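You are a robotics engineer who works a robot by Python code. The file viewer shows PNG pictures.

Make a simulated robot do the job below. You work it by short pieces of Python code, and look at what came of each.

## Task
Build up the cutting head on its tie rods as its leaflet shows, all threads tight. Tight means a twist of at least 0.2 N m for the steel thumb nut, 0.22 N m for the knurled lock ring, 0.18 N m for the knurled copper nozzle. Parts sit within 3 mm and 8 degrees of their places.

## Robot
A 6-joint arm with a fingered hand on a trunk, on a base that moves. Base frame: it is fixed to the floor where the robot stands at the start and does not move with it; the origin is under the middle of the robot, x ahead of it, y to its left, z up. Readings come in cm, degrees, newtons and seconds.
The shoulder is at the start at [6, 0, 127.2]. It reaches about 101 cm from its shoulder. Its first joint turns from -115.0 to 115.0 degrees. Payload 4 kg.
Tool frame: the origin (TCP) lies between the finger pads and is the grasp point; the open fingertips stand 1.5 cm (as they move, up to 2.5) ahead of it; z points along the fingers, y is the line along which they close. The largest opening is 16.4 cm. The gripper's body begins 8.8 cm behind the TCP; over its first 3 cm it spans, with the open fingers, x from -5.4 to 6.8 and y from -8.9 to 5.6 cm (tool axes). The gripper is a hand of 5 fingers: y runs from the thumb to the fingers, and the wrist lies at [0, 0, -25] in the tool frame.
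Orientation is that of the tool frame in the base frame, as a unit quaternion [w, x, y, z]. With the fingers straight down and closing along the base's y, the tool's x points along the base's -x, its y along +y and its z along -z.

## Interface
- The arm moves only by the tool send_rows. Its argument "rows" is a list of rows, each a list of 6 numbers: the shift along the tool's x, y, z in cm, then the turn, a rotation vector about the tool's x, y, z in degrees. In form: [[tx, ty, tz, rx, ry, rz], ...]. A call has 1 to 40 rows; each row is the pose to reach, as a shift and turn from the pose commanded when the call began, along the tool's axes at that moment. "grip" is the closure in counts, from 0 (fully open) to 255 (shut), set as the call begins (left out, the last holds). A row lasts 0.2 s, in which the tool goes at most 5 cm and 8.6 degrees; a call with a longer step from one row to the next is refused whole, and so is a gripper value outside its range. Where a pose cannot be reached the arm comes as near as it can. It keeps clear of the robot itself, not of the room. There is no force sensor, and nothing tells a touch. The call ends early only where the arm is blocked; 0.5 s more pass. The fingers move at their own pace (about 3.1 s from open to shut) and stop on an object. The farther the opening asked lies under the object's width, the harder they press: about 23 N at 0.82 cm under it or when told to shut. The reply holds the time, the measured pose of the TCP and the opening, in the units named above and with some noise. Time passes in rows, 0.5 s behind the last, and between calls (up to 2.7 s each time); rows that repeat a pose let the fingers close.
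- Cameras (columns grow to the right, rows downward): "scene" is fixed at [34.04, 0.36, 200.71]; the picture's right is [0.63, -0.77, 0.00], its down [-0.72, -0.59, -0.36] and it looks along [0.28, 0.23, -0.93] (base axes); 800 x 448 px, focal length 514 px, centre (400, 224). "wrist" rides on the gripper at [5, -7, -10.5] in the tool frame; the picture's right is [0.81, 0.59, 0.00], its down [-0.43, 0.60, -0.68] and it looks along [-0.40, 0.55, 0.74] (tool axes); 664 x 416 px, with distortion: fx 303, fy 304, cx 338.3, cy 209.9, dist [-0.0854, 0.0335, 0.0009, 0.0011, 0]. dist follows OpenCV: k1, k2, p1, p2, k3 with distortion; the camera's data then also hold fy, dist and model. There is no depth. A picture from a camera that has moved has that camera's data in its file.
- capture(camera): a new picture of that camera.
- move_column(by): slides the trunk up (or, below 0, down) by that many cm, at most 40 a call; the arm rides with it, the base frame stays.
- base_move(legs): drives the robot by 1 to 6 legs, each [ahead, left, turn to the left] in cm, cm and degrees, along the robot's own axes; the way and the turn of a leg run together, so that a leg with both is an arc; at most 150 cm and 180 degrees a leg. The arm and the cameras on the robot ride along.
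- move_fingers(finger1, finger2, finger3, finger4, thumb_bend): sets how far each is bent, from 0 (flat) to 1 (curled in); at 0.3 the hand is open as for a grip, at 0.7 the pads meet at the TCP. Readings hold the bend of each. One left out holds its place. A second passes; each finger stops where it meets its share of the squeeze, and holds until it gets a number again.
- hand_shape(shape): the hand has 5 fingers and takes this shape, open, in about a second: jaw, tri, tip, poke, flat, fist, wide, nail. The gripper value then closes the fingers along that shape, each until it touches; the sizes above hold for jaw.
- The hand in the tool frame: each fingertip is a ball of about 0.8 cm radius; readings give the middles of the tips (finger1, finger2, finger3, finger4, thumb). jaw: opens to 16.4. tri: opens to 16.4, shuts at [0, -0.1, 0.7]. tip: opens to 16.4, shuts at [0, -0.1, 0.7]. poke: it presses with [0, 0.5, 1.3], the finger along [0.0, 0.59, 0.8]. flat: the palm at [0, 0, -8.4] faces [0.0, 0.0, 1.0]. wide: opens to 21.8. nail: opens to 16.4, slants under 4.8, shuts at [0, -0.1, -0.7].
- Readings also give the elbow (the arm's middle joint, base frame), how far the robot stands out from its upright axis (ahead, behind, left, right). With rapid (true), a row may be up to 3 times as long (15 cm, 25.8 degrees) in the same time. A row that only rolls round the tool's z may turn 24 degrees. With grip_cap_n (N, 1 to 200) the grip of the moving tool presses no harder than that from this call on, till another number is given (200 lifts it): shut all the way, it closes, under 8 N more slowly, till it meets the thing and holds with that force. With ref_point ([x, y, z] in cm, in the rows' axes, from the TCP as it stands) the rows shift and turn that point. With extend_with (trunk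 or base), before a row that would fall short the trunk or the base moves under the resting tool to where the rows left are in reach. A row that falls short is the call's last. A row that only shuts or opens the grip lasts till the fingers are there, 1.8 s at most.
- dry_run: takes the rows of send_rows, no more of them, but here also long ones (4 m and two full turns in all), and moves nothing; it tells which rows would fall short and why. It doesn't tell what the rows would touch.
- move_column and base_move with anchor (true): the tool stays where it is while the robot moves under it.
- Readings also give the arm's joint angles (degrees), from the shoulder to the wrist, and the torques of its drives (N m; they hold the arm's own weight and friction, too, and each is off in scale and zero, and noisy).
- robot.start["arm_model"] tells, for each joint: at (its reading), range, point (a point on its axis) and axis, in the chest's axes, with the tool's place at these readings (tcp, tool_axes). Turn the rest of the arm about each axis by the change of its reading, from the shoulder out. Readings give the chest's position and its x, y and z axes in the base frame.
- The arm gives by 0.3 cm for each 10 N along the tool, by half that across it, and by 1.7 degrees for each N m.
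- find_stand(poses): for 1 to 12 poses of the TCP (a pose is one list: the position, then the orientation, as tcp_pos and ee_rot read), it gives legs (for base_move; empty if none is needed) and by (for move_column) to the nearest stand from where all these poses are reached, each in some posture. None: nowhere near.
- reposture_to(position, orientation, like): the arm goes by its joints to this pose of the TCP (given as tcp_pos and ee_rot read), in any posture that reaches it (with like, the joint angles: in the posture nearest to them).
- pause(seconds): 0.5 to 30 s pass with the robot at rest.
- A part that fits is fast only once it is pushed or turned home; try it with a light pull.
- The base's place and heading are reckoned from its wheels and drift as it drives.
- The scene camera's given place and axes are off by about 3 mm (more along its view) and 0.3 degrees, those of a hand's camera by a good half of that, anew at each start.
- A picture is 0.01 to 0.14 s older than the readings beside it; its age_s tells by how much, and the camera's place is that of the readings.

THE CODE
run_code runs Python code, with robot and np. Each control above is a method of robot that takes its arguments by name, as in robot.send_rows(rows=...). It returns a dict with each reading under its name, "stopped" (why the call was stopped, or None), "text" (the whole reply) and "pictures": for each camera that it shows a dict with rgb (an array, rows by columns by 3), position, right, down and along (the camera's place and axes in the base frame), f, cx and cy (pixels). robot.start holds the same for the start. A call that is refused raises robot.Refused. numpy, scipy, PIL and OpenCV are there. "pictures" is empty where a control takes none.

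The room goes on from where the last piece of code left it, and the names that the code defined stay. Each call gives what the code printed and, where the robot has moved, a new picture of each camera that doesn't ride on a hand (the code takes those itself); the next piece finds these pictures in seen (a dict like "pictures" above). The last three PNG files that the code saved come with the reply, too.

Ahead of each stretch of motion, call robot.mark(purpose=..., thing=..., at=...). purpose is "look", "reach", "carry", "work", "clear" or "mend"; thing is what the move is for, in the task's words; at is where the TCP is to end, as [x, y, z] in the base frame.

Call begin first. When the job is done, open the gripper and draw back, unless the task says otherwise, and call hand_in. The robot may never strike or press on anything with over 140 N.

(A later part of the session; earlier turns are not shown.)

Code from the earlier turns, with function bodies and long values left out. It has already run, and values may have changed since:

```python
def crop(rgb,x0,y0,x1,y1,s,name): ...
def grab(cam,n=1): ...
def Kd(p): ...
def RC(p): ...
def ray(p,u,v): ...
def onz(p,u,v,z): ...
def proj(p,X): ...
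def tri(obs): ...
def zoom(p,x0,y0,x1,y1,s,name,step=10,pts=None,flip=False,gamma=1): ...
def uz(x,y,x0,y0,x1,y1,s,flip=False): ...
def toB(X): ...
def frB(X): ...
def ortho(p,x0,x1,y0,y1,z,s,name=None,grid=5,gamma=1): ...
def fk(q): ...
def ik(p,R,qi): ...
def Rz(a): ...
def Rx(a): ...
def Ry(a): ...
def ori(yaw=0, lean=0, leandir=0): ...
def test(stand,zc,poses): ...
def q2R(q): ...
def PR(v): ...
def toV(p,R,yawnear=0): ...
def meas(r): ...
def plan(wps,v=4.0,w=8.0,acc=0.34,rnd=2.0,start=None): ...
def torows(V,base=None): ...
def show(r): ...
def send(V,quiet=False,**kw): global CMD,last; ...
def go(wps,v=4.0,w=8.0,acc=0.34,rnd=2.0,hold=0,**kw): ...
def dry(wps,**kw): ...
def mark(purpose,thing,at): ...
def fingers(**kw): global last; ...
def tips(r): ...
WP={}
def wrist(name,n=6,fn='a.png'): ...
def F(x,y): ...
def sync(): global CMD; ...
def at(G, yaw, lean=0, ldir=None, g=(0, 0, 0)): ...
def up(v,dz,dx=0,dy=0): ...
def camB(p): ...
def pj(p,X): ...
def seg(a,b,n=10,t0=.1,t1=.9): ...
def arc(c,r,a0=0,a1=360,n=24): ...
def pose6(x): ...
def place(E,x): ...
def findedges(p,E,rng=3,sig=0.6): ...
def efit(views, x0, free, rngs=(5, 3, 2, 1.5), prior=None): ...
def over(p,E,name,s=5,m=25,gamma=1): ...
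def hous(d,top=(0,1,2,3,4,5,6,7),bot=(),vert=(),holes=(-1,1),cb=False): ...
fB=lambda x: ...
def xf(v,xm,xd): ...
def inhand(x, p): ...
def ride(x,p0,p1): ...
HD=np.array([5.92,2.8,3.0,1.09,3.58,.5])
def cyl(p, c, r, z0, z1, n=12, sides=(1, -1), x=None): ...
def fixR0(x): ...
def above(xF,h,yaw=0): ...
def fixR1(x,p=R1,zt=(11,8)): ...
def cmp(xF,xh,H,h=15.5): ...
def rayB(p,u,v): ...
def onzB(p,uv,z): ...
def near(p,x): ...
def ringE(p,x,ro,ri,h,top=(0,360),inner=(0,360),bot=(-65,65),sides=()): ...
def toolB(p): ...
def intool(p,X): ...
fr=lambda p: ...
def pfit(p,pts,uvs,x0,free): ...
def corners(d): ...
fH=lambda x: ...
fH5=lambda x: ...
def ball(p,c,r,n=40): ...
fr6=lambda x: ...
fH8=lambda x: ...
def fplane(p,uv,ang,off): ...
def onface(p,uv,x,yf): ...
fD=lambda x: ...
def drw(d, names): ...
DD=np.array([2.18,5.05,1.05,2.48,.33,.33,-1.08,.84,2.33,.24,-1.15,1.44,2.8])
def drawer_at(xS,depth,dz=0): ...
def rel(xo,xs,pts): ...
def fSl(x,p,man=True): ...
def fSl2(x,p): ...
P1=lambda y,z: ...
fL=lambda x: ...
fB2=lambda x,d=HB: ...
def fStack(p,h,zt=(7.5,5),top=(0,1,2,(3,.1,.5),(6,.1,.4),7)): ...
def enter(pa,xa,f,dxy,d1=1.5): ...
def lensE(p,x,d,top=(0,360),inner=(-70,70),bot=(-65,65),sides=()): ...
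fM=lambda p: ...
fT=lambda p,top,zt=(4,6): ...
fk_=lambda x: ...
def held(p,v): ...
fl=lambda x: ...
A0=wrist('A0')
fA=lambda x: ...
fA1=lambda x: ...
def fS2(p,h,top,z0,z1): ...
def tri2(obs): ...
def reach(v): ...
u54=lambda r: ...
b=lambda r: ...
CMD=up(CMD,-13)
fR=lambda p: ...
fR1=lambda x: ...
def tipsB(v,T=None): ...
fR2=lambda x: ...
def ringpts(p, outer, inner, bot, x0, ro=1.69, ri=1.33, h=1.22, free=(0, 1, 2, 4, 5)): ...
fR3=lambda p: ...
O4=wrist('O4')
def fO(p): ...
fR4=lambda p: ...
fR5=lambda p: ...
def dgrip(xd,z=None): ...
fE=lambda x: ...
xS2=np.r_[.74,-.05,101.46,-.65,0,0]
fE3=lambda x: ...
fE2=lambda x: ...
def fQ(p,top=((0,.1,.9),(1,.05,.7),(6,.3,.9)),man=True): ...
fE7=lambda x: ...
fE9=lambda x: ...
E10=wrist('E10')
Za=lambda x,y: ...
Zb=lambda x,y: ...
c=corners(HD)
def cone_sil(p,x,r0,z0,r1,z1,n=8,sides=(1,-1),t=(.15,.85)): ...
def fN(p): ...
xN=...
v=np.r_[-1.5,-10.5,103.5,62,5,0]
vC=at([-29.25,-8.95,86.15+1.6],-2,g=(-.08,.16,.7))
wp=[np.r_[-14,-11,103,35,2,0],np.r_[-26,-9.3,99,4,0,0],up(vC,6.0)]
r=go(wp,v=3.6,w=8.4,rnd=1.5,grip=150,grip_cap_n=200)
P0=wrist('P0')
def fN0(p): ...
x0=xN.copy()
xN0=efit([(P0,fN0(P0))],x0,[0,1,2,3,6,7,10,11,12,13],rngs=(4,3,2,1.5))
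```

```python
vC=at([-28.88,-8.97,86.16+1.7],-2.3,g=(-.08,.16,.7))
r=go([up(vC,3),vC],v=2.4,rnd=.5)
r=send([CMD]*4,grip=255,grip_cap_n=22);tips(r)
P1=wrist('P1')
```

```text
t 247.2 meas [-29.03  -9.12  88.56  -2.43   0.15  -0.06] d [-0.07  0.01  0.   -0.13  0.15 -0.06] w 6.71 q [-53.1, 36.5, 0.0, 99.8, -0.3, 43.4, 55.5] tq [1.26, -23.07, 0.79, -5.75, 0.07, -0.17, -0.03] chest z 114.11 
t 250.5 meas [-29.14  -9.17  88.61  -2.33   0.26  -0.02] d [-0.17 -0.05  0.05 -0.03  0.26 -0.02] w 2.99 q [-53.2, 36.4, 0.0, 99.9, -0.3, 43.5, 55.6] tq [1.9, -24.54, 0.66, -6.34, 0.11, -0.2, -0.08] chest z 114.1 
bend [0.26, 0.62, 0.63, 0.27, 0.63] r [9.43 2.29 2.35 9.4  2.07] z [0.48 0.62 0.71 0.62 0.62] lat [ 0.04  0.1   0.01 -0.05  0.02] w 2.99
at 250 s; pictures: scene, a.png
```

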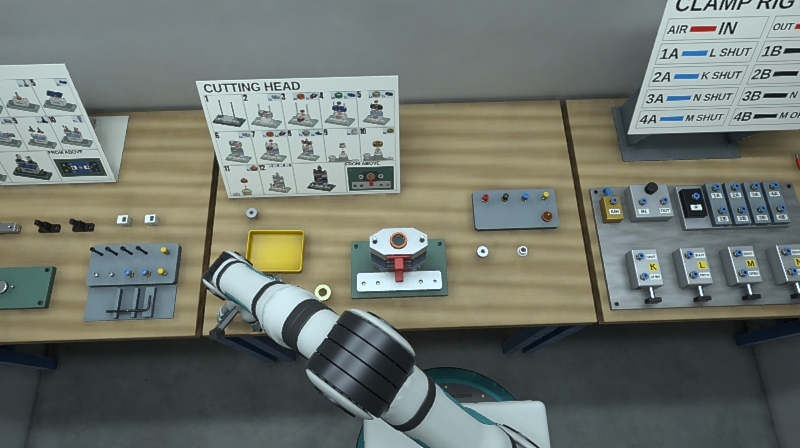

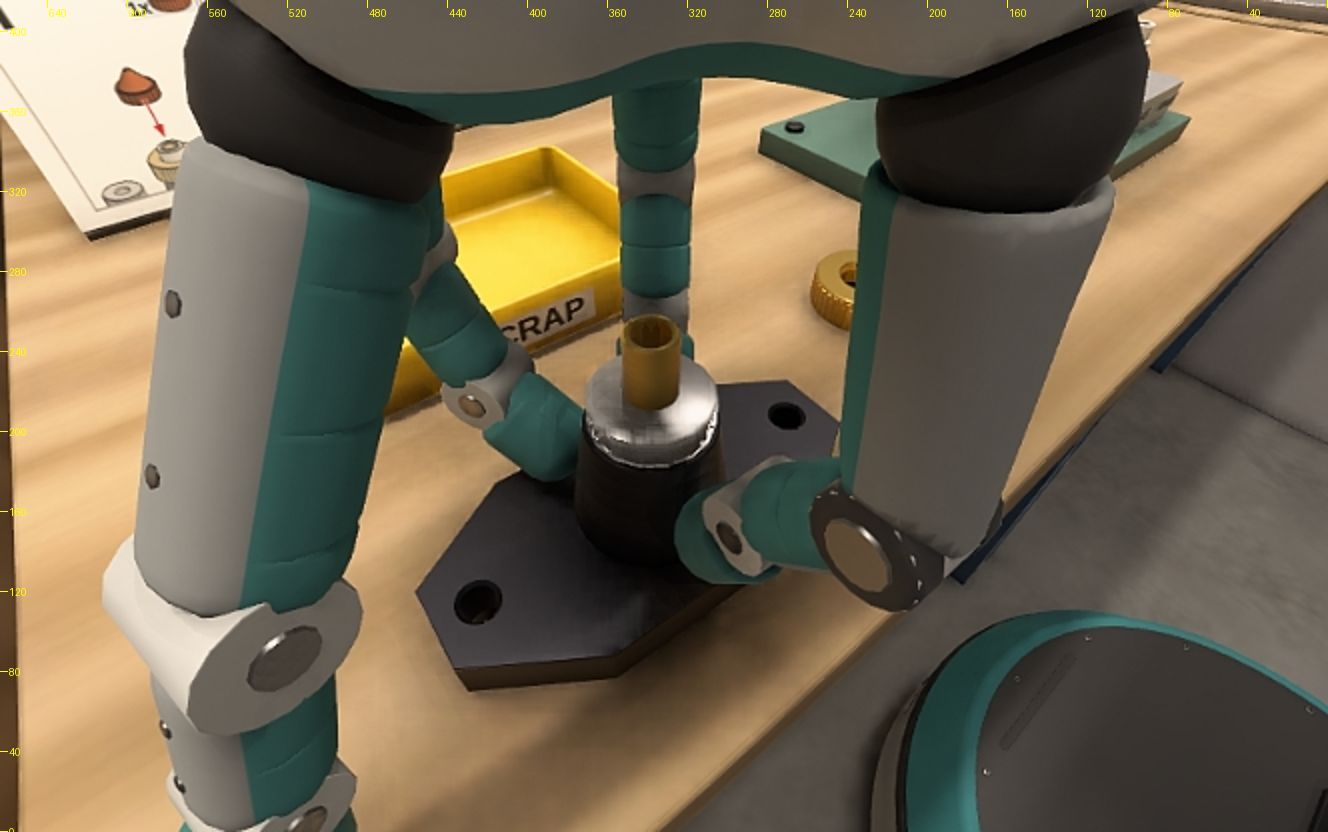

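```python
HN=np.r_[HD[:4],1.28,.5]
def fN1(p,bot=True):
    def f(x):
        a=near(p,x)
        E=[place(np.r_[hous(HN,top=(0,(1,.05,.4),(3,.5,.9),4,6,7),bot=(0,) if bot else (),holes=()),arc([0,0,3.84],1.37,a+70,a+130,6),arc([0,0,3.84],1.37,a-130,a-70,6),arc([0,0,3.84],.58,a-60,a+60,6)],x),cyl(p,(0,0),.58,4.1,5.1,6,x=x)]
        return np.concatenate(E)
    return f
xN1=efit([(P1,fN1(P1))],xN0[:6],range(6),rngs=(4,3,2,1.5))
vH=xf(CMD,xN1,np.r_[.76,-.08,105.8,-.6,0,0]);print(vH)
mark('carry','nozzle holder',up(vH,-3.06))
wp=[up(CMD,4),np.r_[-18,-5.5,105,-1.5,0,0],up(vH,.8,-8,-1.5),up(vH,.3,-2,0),vH]
r=go(wp,v=3.0,rnd=1.5,hold=1);tips(r)
P2=wrist('P2')
xp=ride(xN1,P1,P2)
xN2=efit([(P2,fN1(P2))],xp,range(6),rngs=(5,4,3,2,1.5));print('slip',(xN2-xp).round(2))
```

```text
fit [-29.11  -9.14  86.25  -2.33  -0.7    0.24] med 0.19 in 0.91 sd [0.   0.01 0.01 0.1  0.09 0.05]
[  0.89034363  -0.08877277 108.10933091  -0.56569746   0.70324065  -0.2148469 ]
t 254.8 meas [  0.8   -0.37 108.16  -0.84   0.51  -0.02] d [-0.09 -0.28  0.05 -0.27 -0.19  0.19] w 2.94 q [-18.9, 4.4, 0.0, 114.0, -0.3, 60.9, 19.6] tq [1.64, -15.74, 0.99, -8.14, 0.15, -0.19, -0.05] chest z 114.17 
bend [0.26, 0.63, 0.63, 0.27, 0.63] r [9.43 2.29 2.23 9.4  2.07] z [0.48 0.62 0.73 0.62 0.62] lat [ 0.04  0.1   0.01 -0.05  0.02] w 2.94
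fit [  0.66  -0.2  105.74  -1.31  -0.08   0.59] med 0.15 in 0.9 sd [0.   0.01 0.01 0.09 0.09 0.05]
slip [-0.04 -0.02 -0.03 -0.69  0.26  0.31]
at 255 s; pictures: scene, a.png
```

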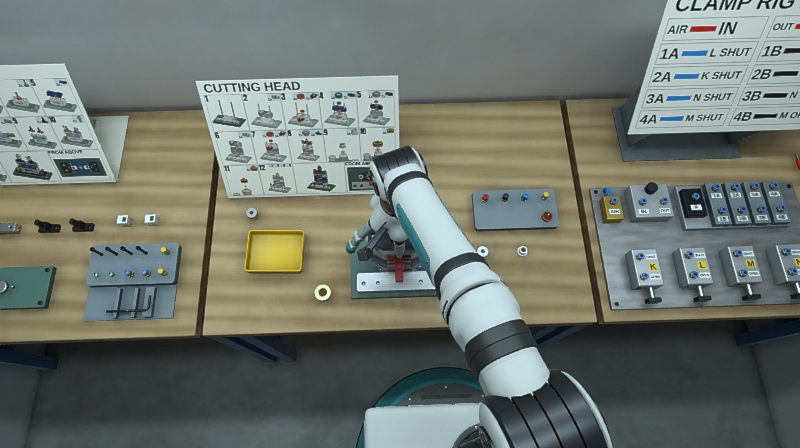

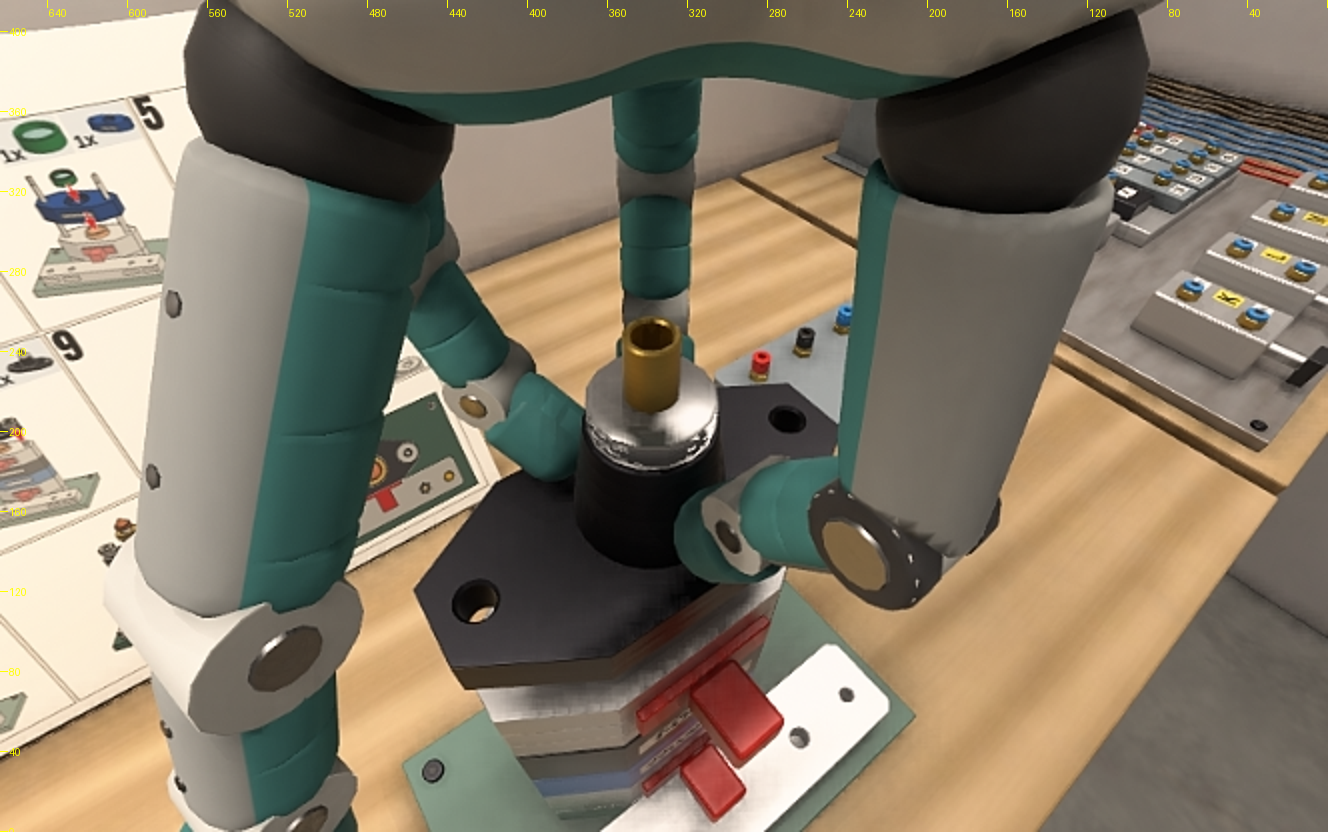

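```python
def fU(p,top=(0,(1,.05,.95),(7,.5,.9))):
    def f(x):
        E=[place(hous(HD,top=top,holes=(),bot=(0,)),x)]
        E.append(place(np.r_[arc([4.8,-5.2,-13.25],.46,n=12),arc([8,-5.2,-13.25],.37,n=12)],x))
        return np.concatenate(E)
    return f
xU=efit([(P2,fU(P2))],xS2,[0,1,2,3],rngs=(4,3,2,1.5))
fW=lambda x:place(drw(DD,[('pI',.05,.95),('pO',.05,.95),'hL','hR','hE','pBL']),x)
xW=efit([(P2,fW)],drawer_at(xU,5.05),[0,1,3],rngs=(3,2,1.5))
print('drawer plate rel',rel(xW,xU,[[0,0,0]]))
over(P2,np.r_[fU(P2)(xU),fN1(P2)(xN2),fW(xW)],'b.png',gamma=.7)
cmp(np.r_[xU[:2],88.22,xU[3:]],xN2,1.28)
```

```text
fit [  0.75   0.03 101.35  -0.75   0.     0.  ] med 0.19 in 0.94 sd [0.01 0.01 0.03 0.07]
fit [  0.64  -2.87 100.07  -0.7    0.     0.  ] med 0.24 in 0.73 sd [0.01 0.   0.17]
drawer plate rel [[-0.07 -2.89 -1.28]]
holes-rods [[-0.1, -0.27, 0.69], [-0.1, -0.18, 0.79]]
at 255 s; pictures: b.png
```

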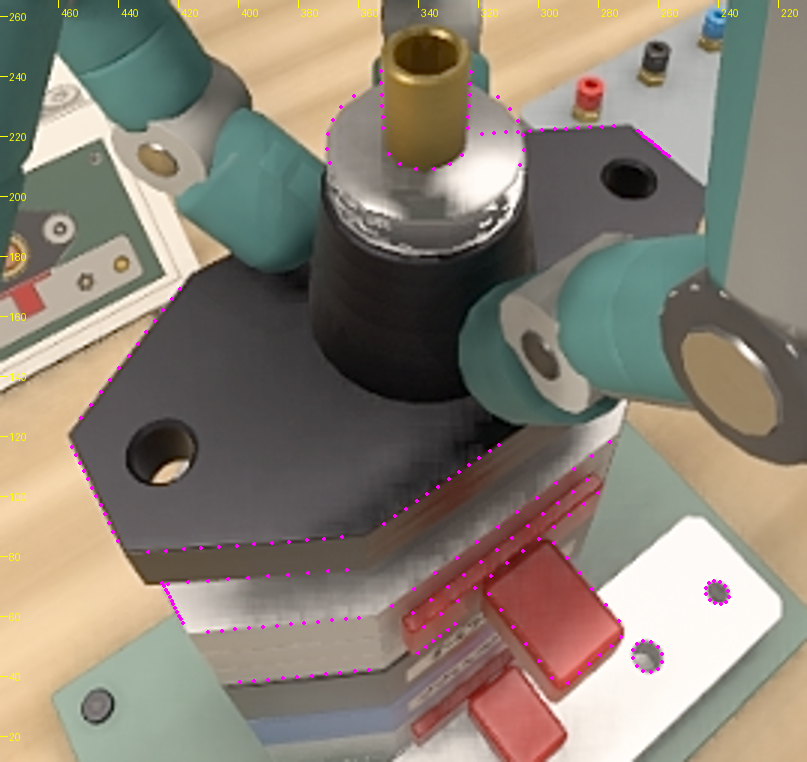

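```python
v1=xf(CMD,xN2,np.r_[.75,-.04,105.25,-.62,0,0]);print(v1)
r=go([v1,up(v1,-1.2)],v=.5,rnd=.1)
P3=wrist('P3');xp=ride(xN2,P2,P3);xN3=efit([(P3,fN1(P3))],xp,range(6),rngs=(4,3,2,1.5));print('slip',(xN3-xp).round(2))
```

```text
[  0.95887235   0.06668934 107.62425841   0.12303216   0.79701773  -0.79891354]
t 256.3 meas [  0.9   -0.11 106.41   0.29   0.84  -0.75] d [-0.06 -0.18 -0.01  0.17  0.05  0.05] w 2.94 q [-19.0, 6.0, 0.0, 114.9, -1.1, 58.5, 19.1] tq [2.04, -15.97, 0.85, -8.26, -0.29, -0.53, -0.07] chest z 114.17 
fit [  0.79   0.05 104.08  -0.42  -0.31   0.7 ] med 0.14 in 0.88 sd [0.   0.01 0.01 0.1  0.09 0.05]
slip [-0.03 -0.02 -0.01 -0.17 -0.51  0.71]
at 256 s; pictures: scene, a.png
```

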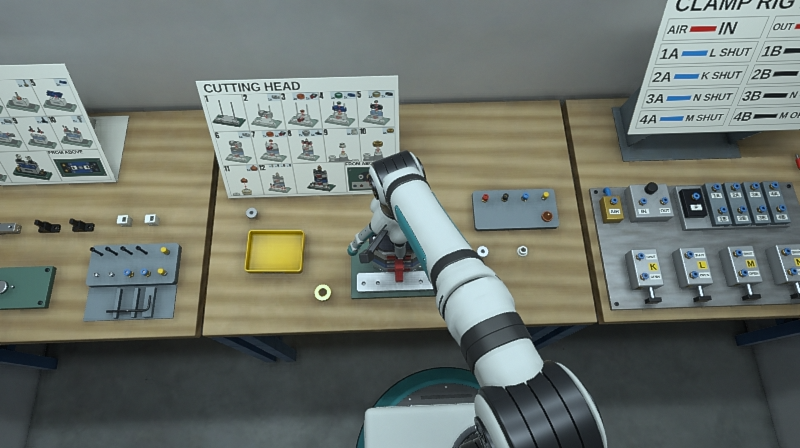

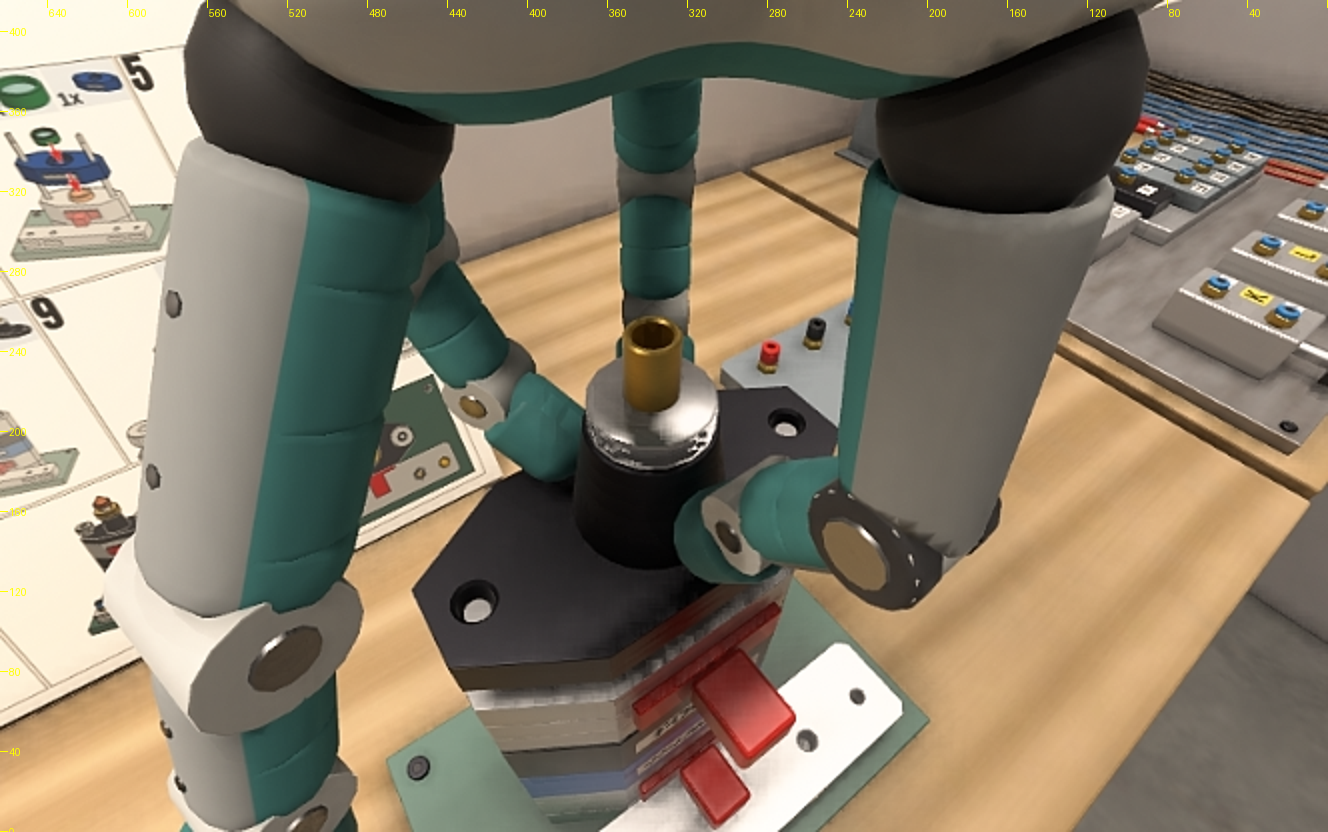

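```python
r=go([up(CMD,-.3,-.06,-.07),up(CMD,-1.36,-.06,-.07)],v=.5,rnd=.1)
P4=wrist('P4');xp=ride(xN3,P3,P4)
def fN2(p):
    def f(x):
        a=near(p,x)
        E=[place(np.r_[hous(HN,top=(0,(1,.05,.4),(3,.5,.9),(4,.5,.9),6,7),bot=(0,),holes=()),arc([0,0,3.84],1.37,a+70,a+130,6),arc([0,0,3.84],1.37,a-130,a-70,6),arc([0,0,3.84],.58,a-60,a+60,6)],x),cyl(p,(0,0),.58,4.1,5.1,6,x=x)]
        return np.concatenate(E)
    return f
xN4=efit([(P4,fN2(P4))],xp,range(6),rngs=(4,3,2,1.5));print('slip',(xN4-xp).round(2))
zoom(P4,330,20,470,150,7,'b.png',flip=True,gamma=.6)
```

```text
t 257.5 meas [  0.86  -0.08 105.19   0.29   0.84  -0.75] d [-0.04 -0.08  0.13  0.17  0.05  0.05] w 2.94 q [-19.1, 6.8, 0.0, 115.8, -1.2, 56.8, 19.2] tq [0.9, -15.51, 0.76, -7.37, 0.01, -0.41, 0.04] chest z 114.17 
fit [  0.8    0.   102.78  -0.51  -0.51   0.38] med 0.22 in 0.88 sd [0.   0.01 0.01 0.11 0.1  0.06]
slip [ 0.   -0.01 -0.    0.01 -0.16 -0.3 ]
at 258 s; pictures: scene, a.png, b.png
```

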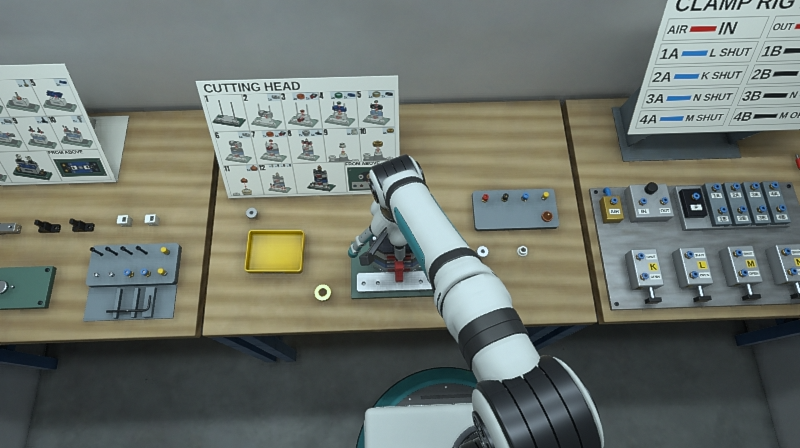

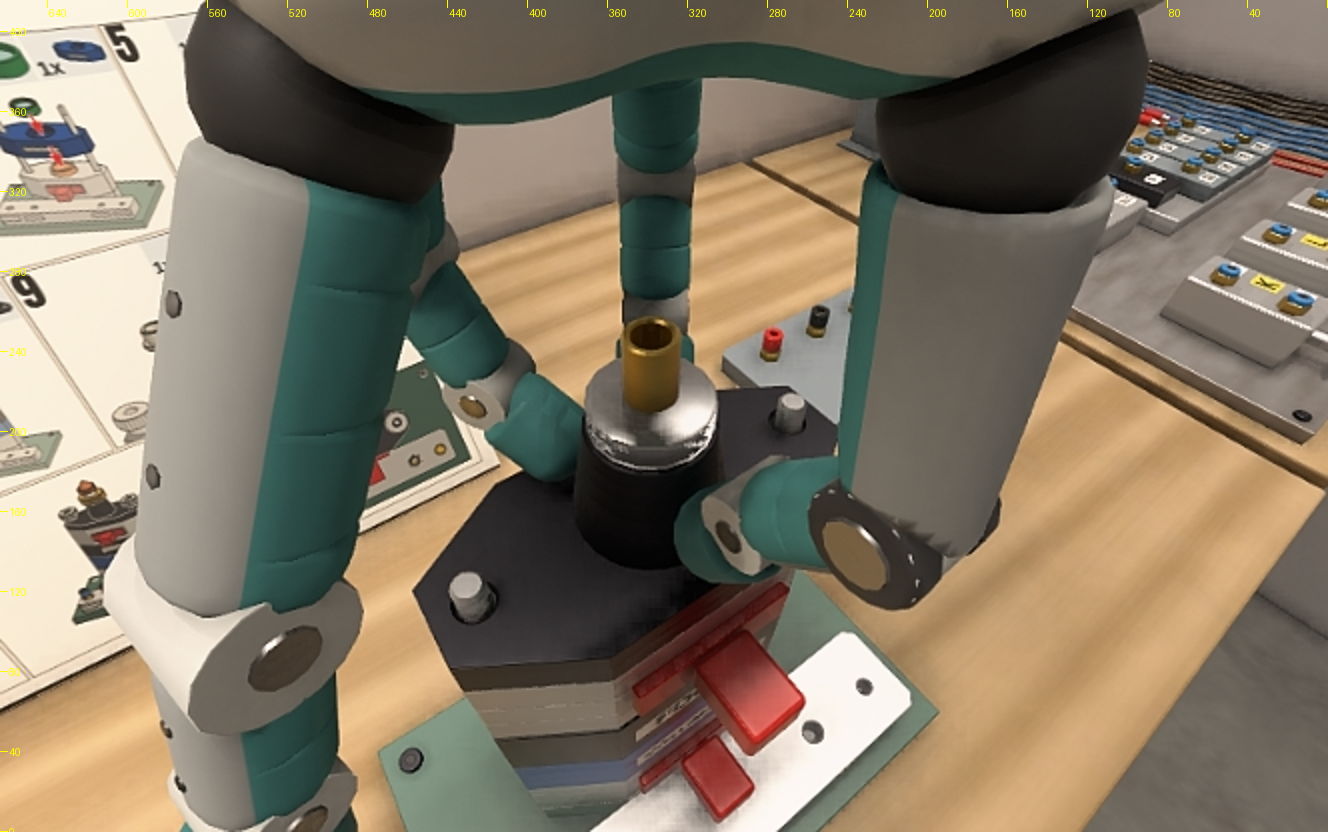

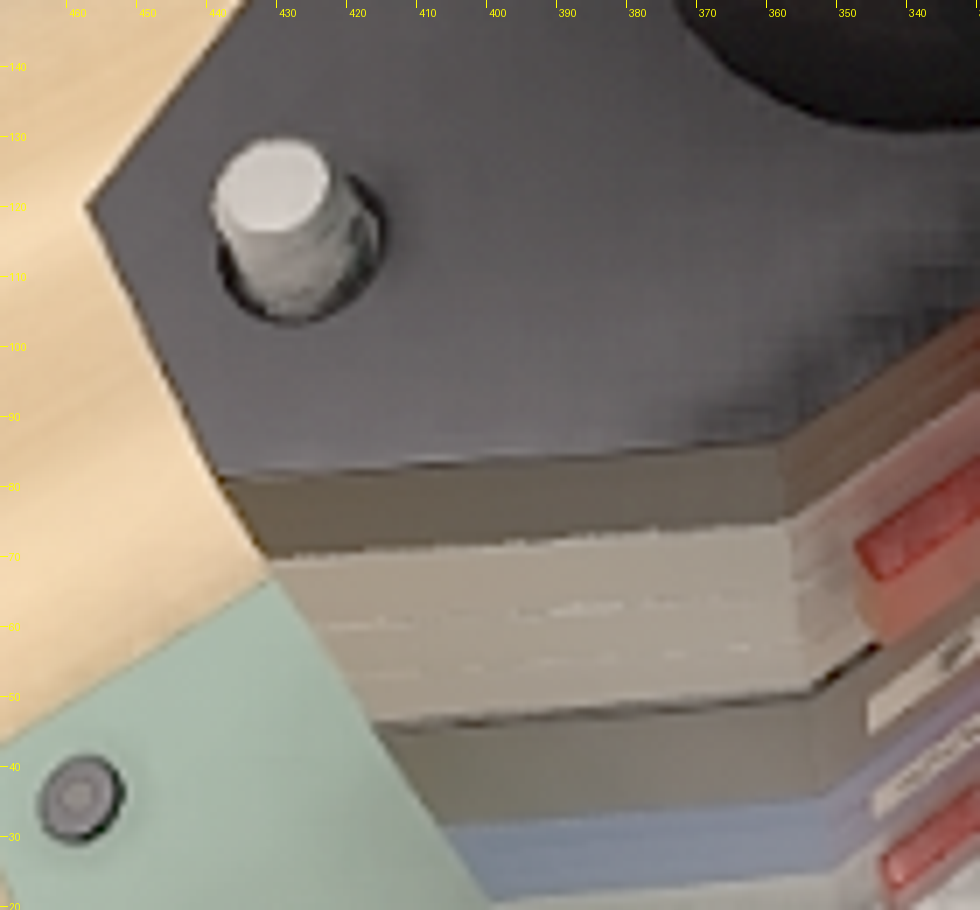

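```python
def nutE(p,x,ro,rh,h,top=(0,360),inner=(0,360),bot=(-65,65)):
    return ringE(p,x,ro,rh,h,top=top,inner=inner,bot=bot)
c0=onzB(A0,F(477,467),86.6);print(c0)
f=lambda x:nutE(A0,x,x[6],x[7],x[8])
xK=efit([(A0,f)],np.r_[c0,0,0,0,1.25,.45,1.0],[0,1,6,7,8],rngs=(3,2,1.5))
over(A0,f(xK),'a.png',s=14,m=12,gamma=.8)
for n,p in WP.items():
    for X in ([20.4,1.9,86],[-34.5,13.4,86]):
        C,R=camB(p);d=(np.array(X)-C)@R.T
        if d[2]>0:
            u=pj(p,X)[0]
            if 15<u[0]<650 and 15<u[1]<370 and np.linalg.norm(d)<33: print(n,X[0],u.round(0),np.linalg.norm(d).round(1),'elev',np.degrees(np.arcsin((C[2]-86)/np.linalg.norm(d))).round(0))
```

```text
[20.48897817  1.69325854 86.6       ]
fit [20.46  1.73 86.6   0.    0.    0.    1.26  0.47  1.08] med 0.15 in 0.98 sd [0.01 0.01 0.01 0.01 0.02]
G0 -34.5 [546.  85.] 26.2 elev 46.0
G8 20.4 [ 93. 182.] 31.1 elev 35.0
G9 20.4 [ 95. 193.] 31.3 elev 33.0
D3 20.4 [319. 342.] 28.7 elev 24.0
D4 20.4 [317. 344.] 28.7 elev 23.0
M0 -34.5 [571. 218.] 31.4 elev 34.0
M1 -34.5 [615. 278.] 28.0 elev 24.0
M2 -34.5 [615. 277.] 28.0 elev 24.0
A0 20.4 [425. 179.] 26.6 elev 50.0
A1 20.4 [449. 247.] 21.0 elev 37.0
P1 -34.5 [548. 303.] 32.2 elev 24.0
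at 258 s; pictures: a.png
```

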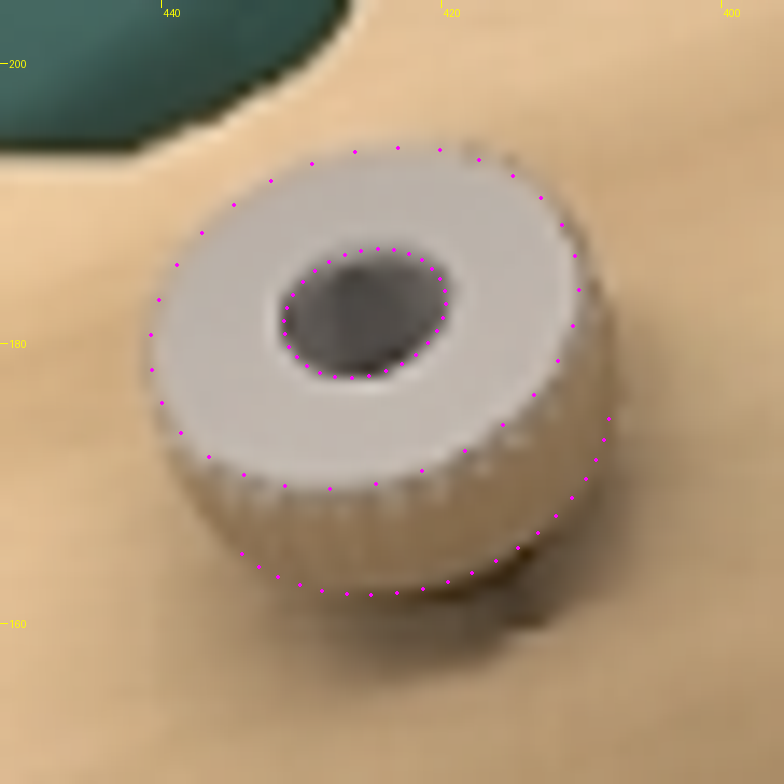

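```python
zoom(WP['D3'],295,320,345,365,16,'a.png',flip=True,gamma=.7)
zoom(WP['M1'],590,255,640,300,16,'b.png',flip=True,gamma=.7)
zoom(WP['M0'],546,195,596,240,16,'c.png',flip=True,gamma=.7)
```

```text
at 258 s; pictures: a.png, b.png, c.png
```

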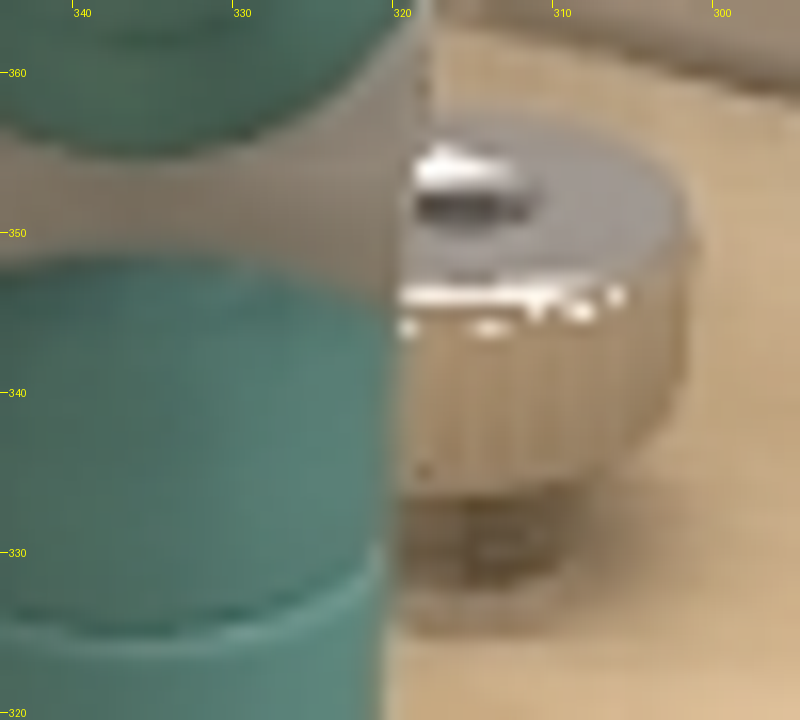

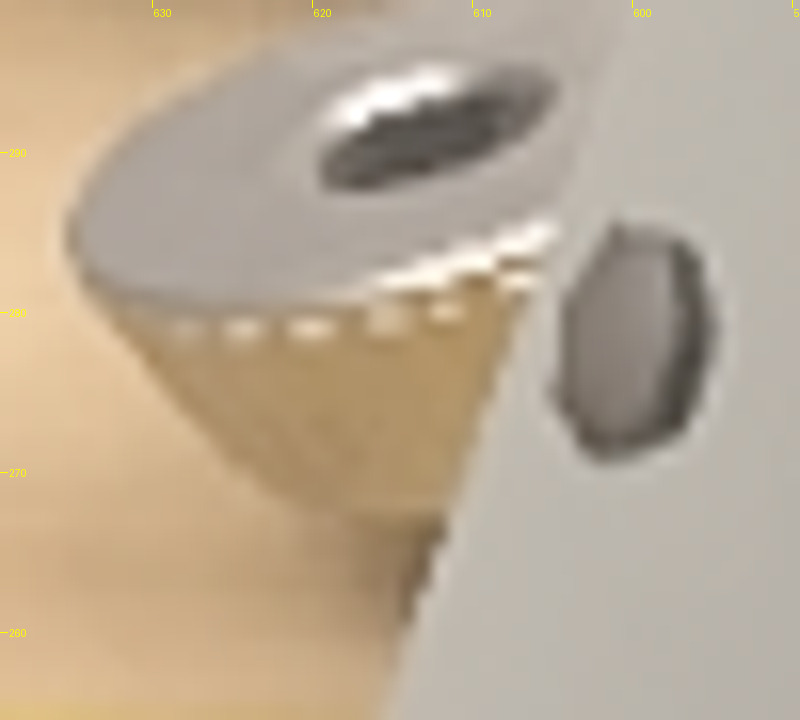

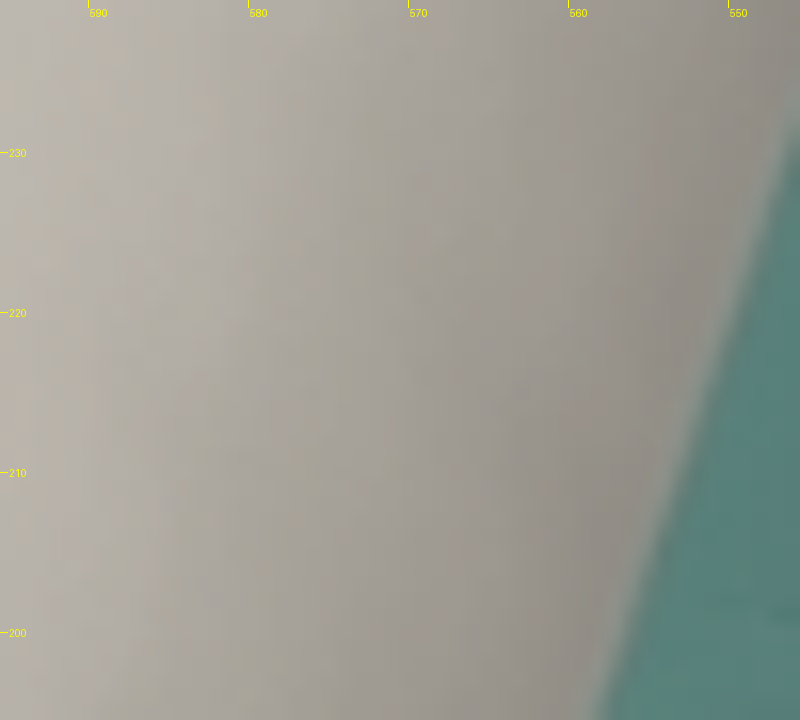

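```python
K=tri2([(A0,F(477,467)),(WP['D3'],(315.8,352.2))]);print(K)
mark('clear','nozzle holder',up(CMD,3))
r=send([CMD]*2,grip=172);tips(r)
P5=wrist('P5',fn=None);xN5=efit([(P5,fN2(P5))],xN4,range(6),rngs=(4,3,2,1.5))
gK=np.array([-.08,.13,.68])
vK=at([K[0],K[1],K[2]-.4],10,g=gK)
mark('reach','first thumb nut',vK)
wp=[np.r_[.9,0,108.6,0,0,0],np.r_[6,.3,110.3,2,0,0],np.r_[16,1.2,106,7,0,0],up(vK,9),up(vK,4.5)]
r=go(wp,v=3.4,rnd=1.2);tips(r)
Q0=wrist('Q0')
```

```text
[20.42429686  1.50884153 86.75868329]
t 259.3 meas [  0.82  -0.05 105.14   0.29   0.84  -0.75] d [-0.08 -0.05  0.08  0.17  0.05  0.05] w 5.57 q [-19.1, 6.9, 0.0, 115.9, -1.2, 56.6, 19.3] tq [1.32, -14.43, 0.81, -6.56, 0.07, -0.08, -0.02] chest z 114.17 
bend [0.0, 0.57, 0.57, 0.0, 0.56] r [11.84  3.52  3.42 11.91  3.45] z [-1.    0.67  0.59 -1.07  0.57] lat [-0.04  0.03  0.05 -0.05 -0.04] w 5.57
fit [  0.72  -0.   102.87  -0.45  -0.59   0.32] med 0.25 in 0.92 sd [0.   0.01 0.01 0.12 0.09 0.06]
t 262.4 meas [20.39  1.19 91.4   9.81  0.04  0.16] d [ 0.03 -0.18 -0.14 -0.19  0.04  0.16] w 5.56 q [6.9, 20.2, 0.0, 121.8, 0.3, 38.0, -17.2] tq [1.21, -17.26, 0.7, -4.89, 0.03, -0.14, 0.02] chest z 114.07 
bend [0.0, 0.57, 0.57, 0.0, 0.56] r [11.9   3.52  3.42 11.91  3.45] z [-1.1   0.67  0.59 -1.07  0.57] lat [ 0.03  0.03  0.05 -0.05 -0.04] w 5.56
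at 262 s; pictures: scene, a.png
```

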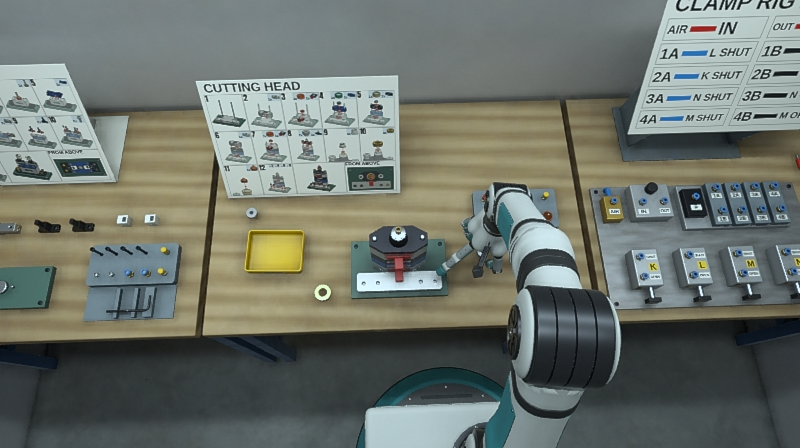

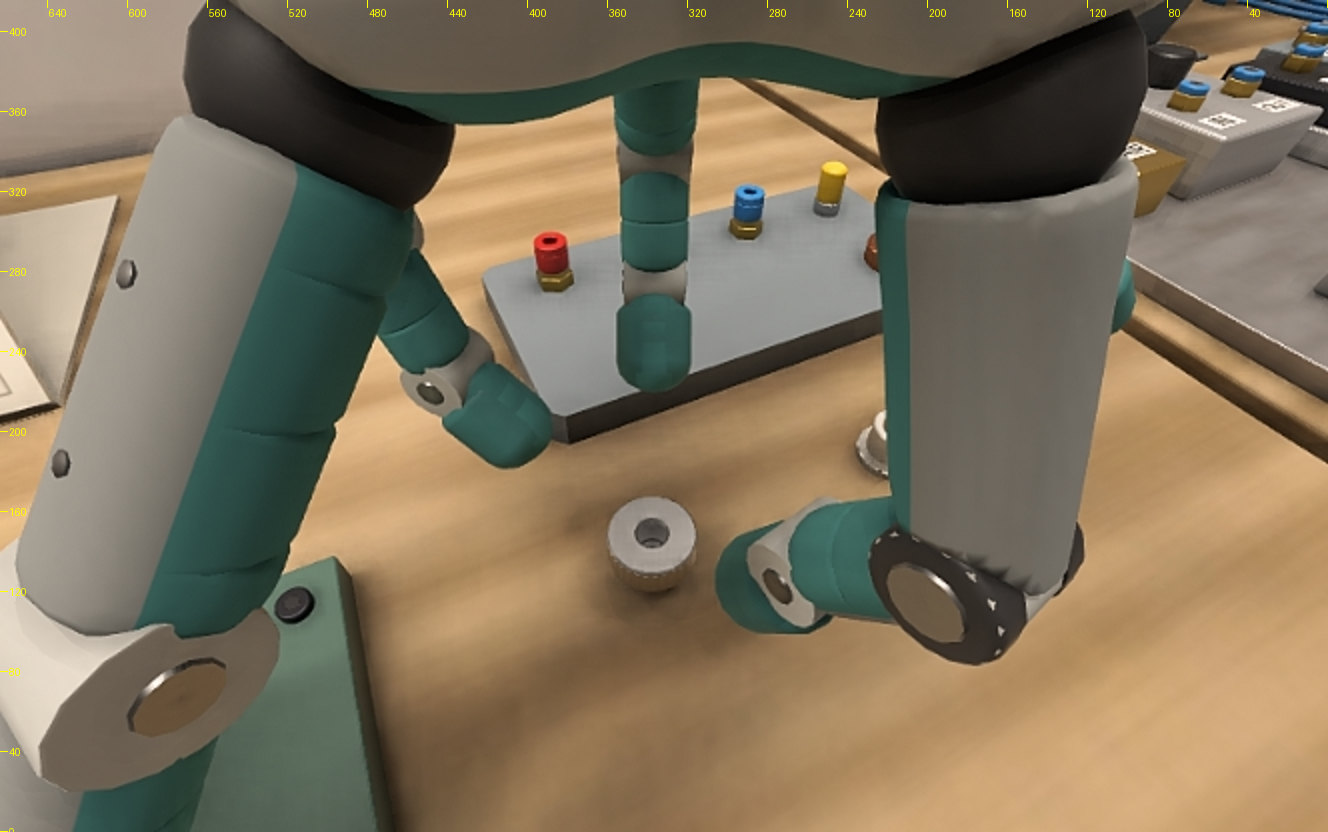

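```python
c0=onzB(Q0,F(652,534),86.75);print(c0)
fa=lambda x:nutE(A0,x,x[6],x[7],x[8]);fq=lambda x:nutE(Q0,x,x[6],x[7],x[8],bot=(-45,45))
xK=efit([(Q0,fq)],np.r_[c0,0,0,0,1.26,.48,1.1],[0,1,6,7,8],rngs=(3,2,1.5))
xK2=efit([(Q0,fq),(A0,fa)],xK,[0,1,2,6,7,8],rngs=(3,2,1.5))
over(Q0,fq(xK),'b.png',s=14,m=12,gamma=.8)
```

```text
[20.38609229  1.5389254  86.75      ]
fit [20.4   1.57 86.75  0.    0.    0.    1.25  0.5   1.12] med 0.09 in 0.99 sd [0.   0.   0.   0.   0.02]
fit [20.41  1.57 86.75  0.    0.    0.    1.26  0.5   1.1 ] med 0.23 in 0.87 sd [0.01 0.01 0.02 0.   0.   0.02]
at 262 s; pictures: b.png
```

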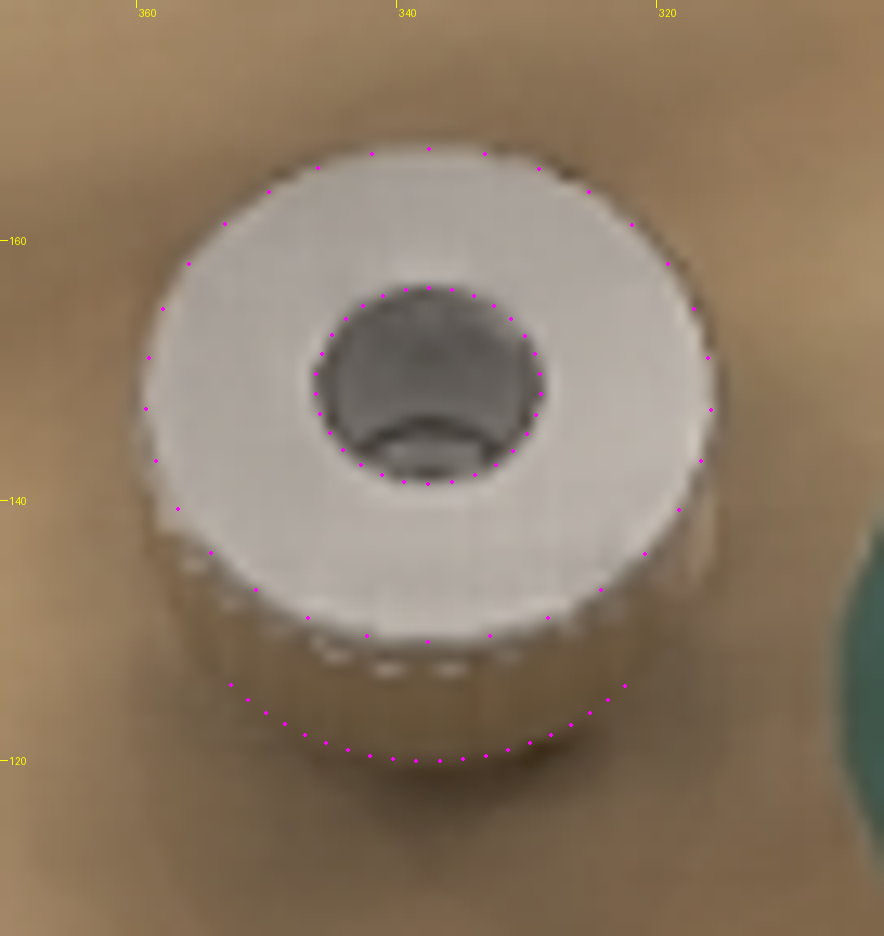

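```python
vK=at([20.43,1.62,86.75-.45],42,g=gK)
w=up(vK,2.6);w[3]=38
r=go([w,vK],v=1.6,w=8,rnd=.4)
r=send([CMD]*4,grip=255,grip_cap_n=14);tips(r)
Q1=wrist('Q1')
fK=lambda p:(lambda x:np.r_[ringE(p,x,1.26,.5,1.12,top=(-70,20),bot=(-45,10)),ringE(p,x,1.26,.5,1.12,top=(80,250),inner=None,bot=None)])
xK1=efit([(Q1,fK(Q1))],held(Q1,[-.08,.13,.25]),[0,1,2],rngs=(5,3,2,1.5));print(intool(Q1,xK1[:3]))
over(Q1,fK(Q1)(xK1),'b.png',s=12,m=15,gamma=.8)
```

```text
t 264.5 meas [20.56  1.41 87.   42.18  0.16  0.  ] d [ 0.1  -0.06  0.02  0.18  0.16  0.  ] w 5.56 q [7.1, 26.2, 0.0, 121.5, 0.1, 32.1, -49.6] tq [1.04, -18.74, 0.83, -4.49, -0.02, -0.12, 0.02] chest z 114.07 
t 267.4 meas [20.55  1.4  87.   42.18  0.16  0.  ] d [ 0.09 -0.07  0.02  0.18  0.16  0.  ] w 2.08 q [7.1, 26.2, 0.0, 121.5, 0.1, 32.1, -49.5] tq [1.25, -18.49, 0.59, -4.69, 0.06, -0.08, -0.01] chest z 114.07 
bend [0.23, 0.65, 0.66, 0.2, 0.64] r [ 9.9   1.78  1.63 10.2   1.93] z [0.35 0.61 0.68 0.29 0.61] lat [-0.05  0.09 -0.03  0.04  0.03] w 2.08
fit [20.46  1.04 86.85  0.    0.    0.  ] med 0.13 in 0.99 sd [0.   0.01 0.02]
[0.15956337 0.00092744 0.15104877]
at 267 s; pictures: scene, a.png, b.png
```

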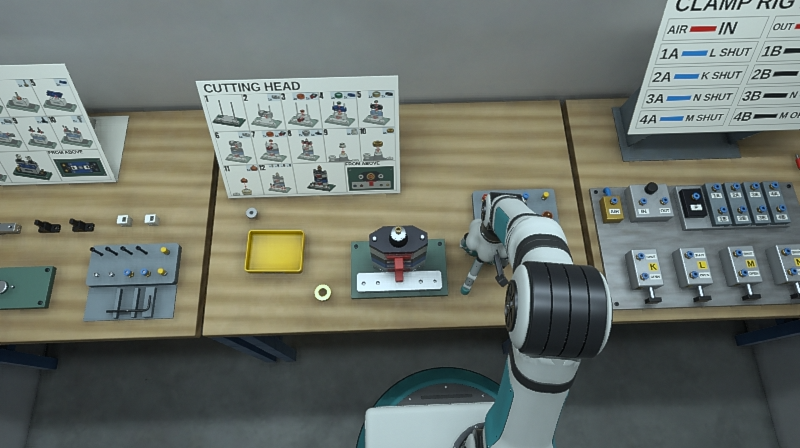

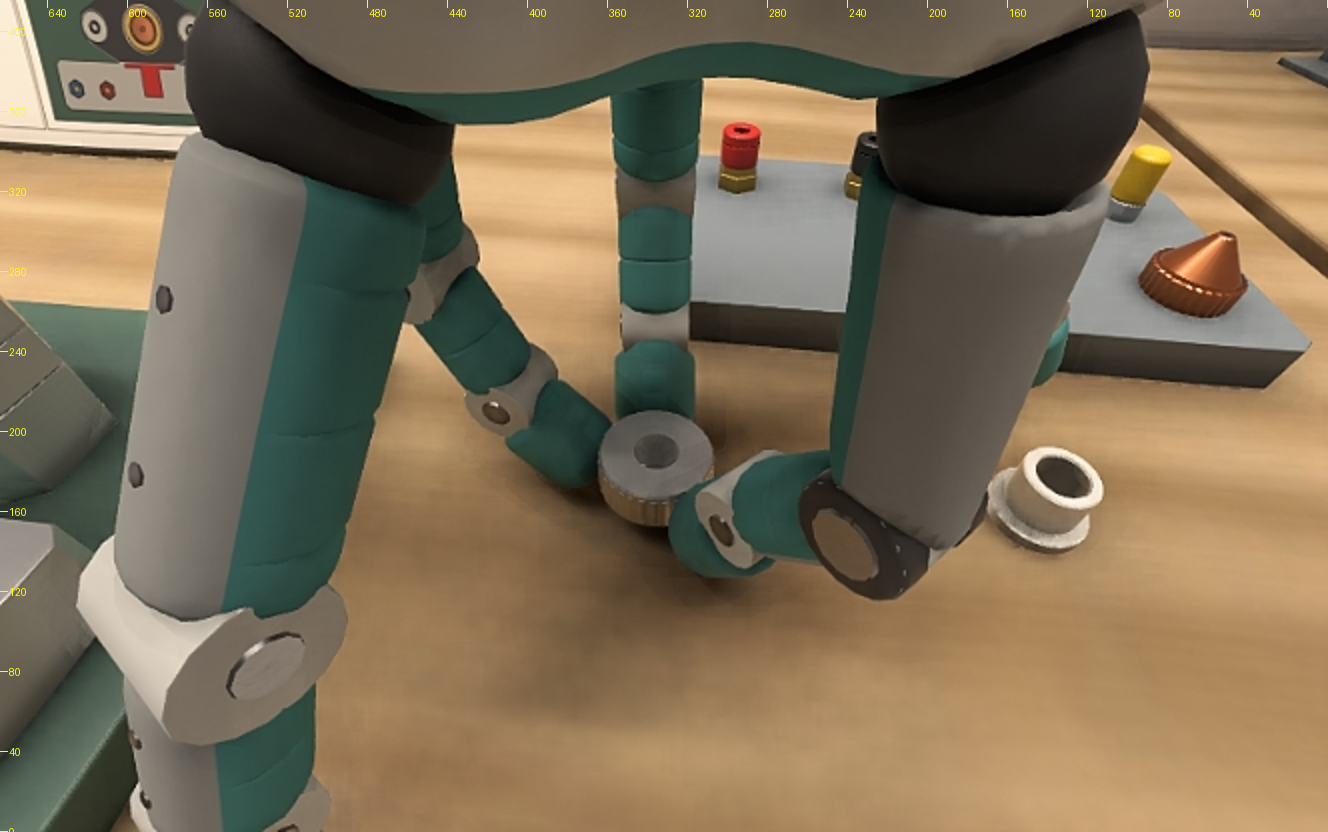

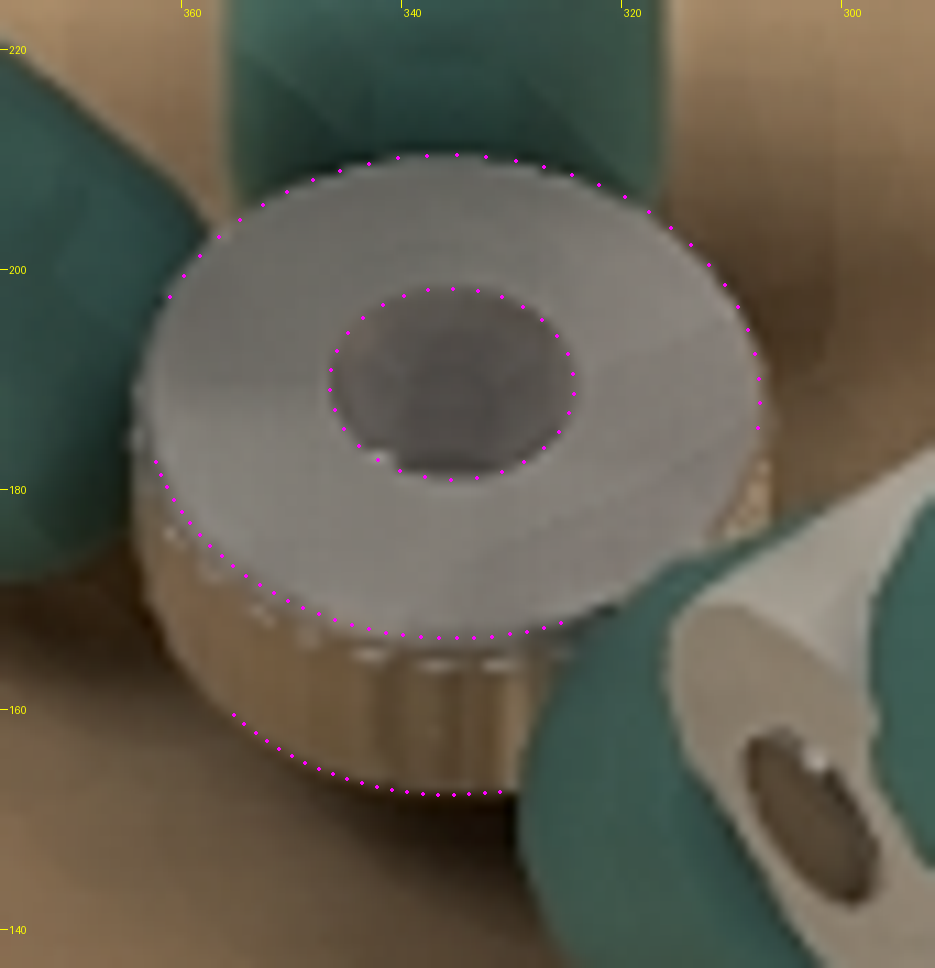

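```python
gK1=np.array([.13,.03,.2])
vH=at([5.56,-.11,106.95],18,g=gK1)
mark('carry','first thumb nut',up(vH,-1.4))
wp=[up(CMD,5),np.r_[16,.9,104,30,0,0],up(vH,1.5,4,.2),vH]
r=go(wp,v=3.2,rnd=1.5,hold=1);tips(r)
Q2=wrist('Q2')
xp=ride(xK1,Q1,Q2)
xK2=efit([(Q2,fK(Q2))],xp,[0,1,2,4,5],rngs=(3,2,1.5));print(intool(Q2,xK2[:3]),(xK2-xp).round(2))
```

```text
t 270.5 meas [  5.83  -0.25 107.22  17.86   0.16  -0.03] d [ 0.14 -0.15  0.07 -0.14  0.16 -0.03] w 2.05 q [-12.4, 3.4, 0.0, 116.8, 0.0, 59.5, -5.6] tq [0.95, -13.36, 0.66, -7.0, -0.02, 0.01, -0.06] chest z 114.2 
bend [0.27, 0.65, 0.66, 0.23, 0.64] r [9.39 1.7  1.63 9.82 1.93] z [0.51 0.67 0.68 0.25 0.61] lat [ 0.03  0.   -0.03  0.03  0.03] w 2.05
fit [  5.69  -0.64 107.01 -24.36  -0.67  -2.44] med 0.2 in 0.9 sd [0.01 0.02 0.03 0.3  0.44]
[ 0.19851993 -0.04113863  0.07994904] [-0.02 -0.05  0.07  0.   -0.88 -2.53]
at 270 s; pictures: scene, a.png
```

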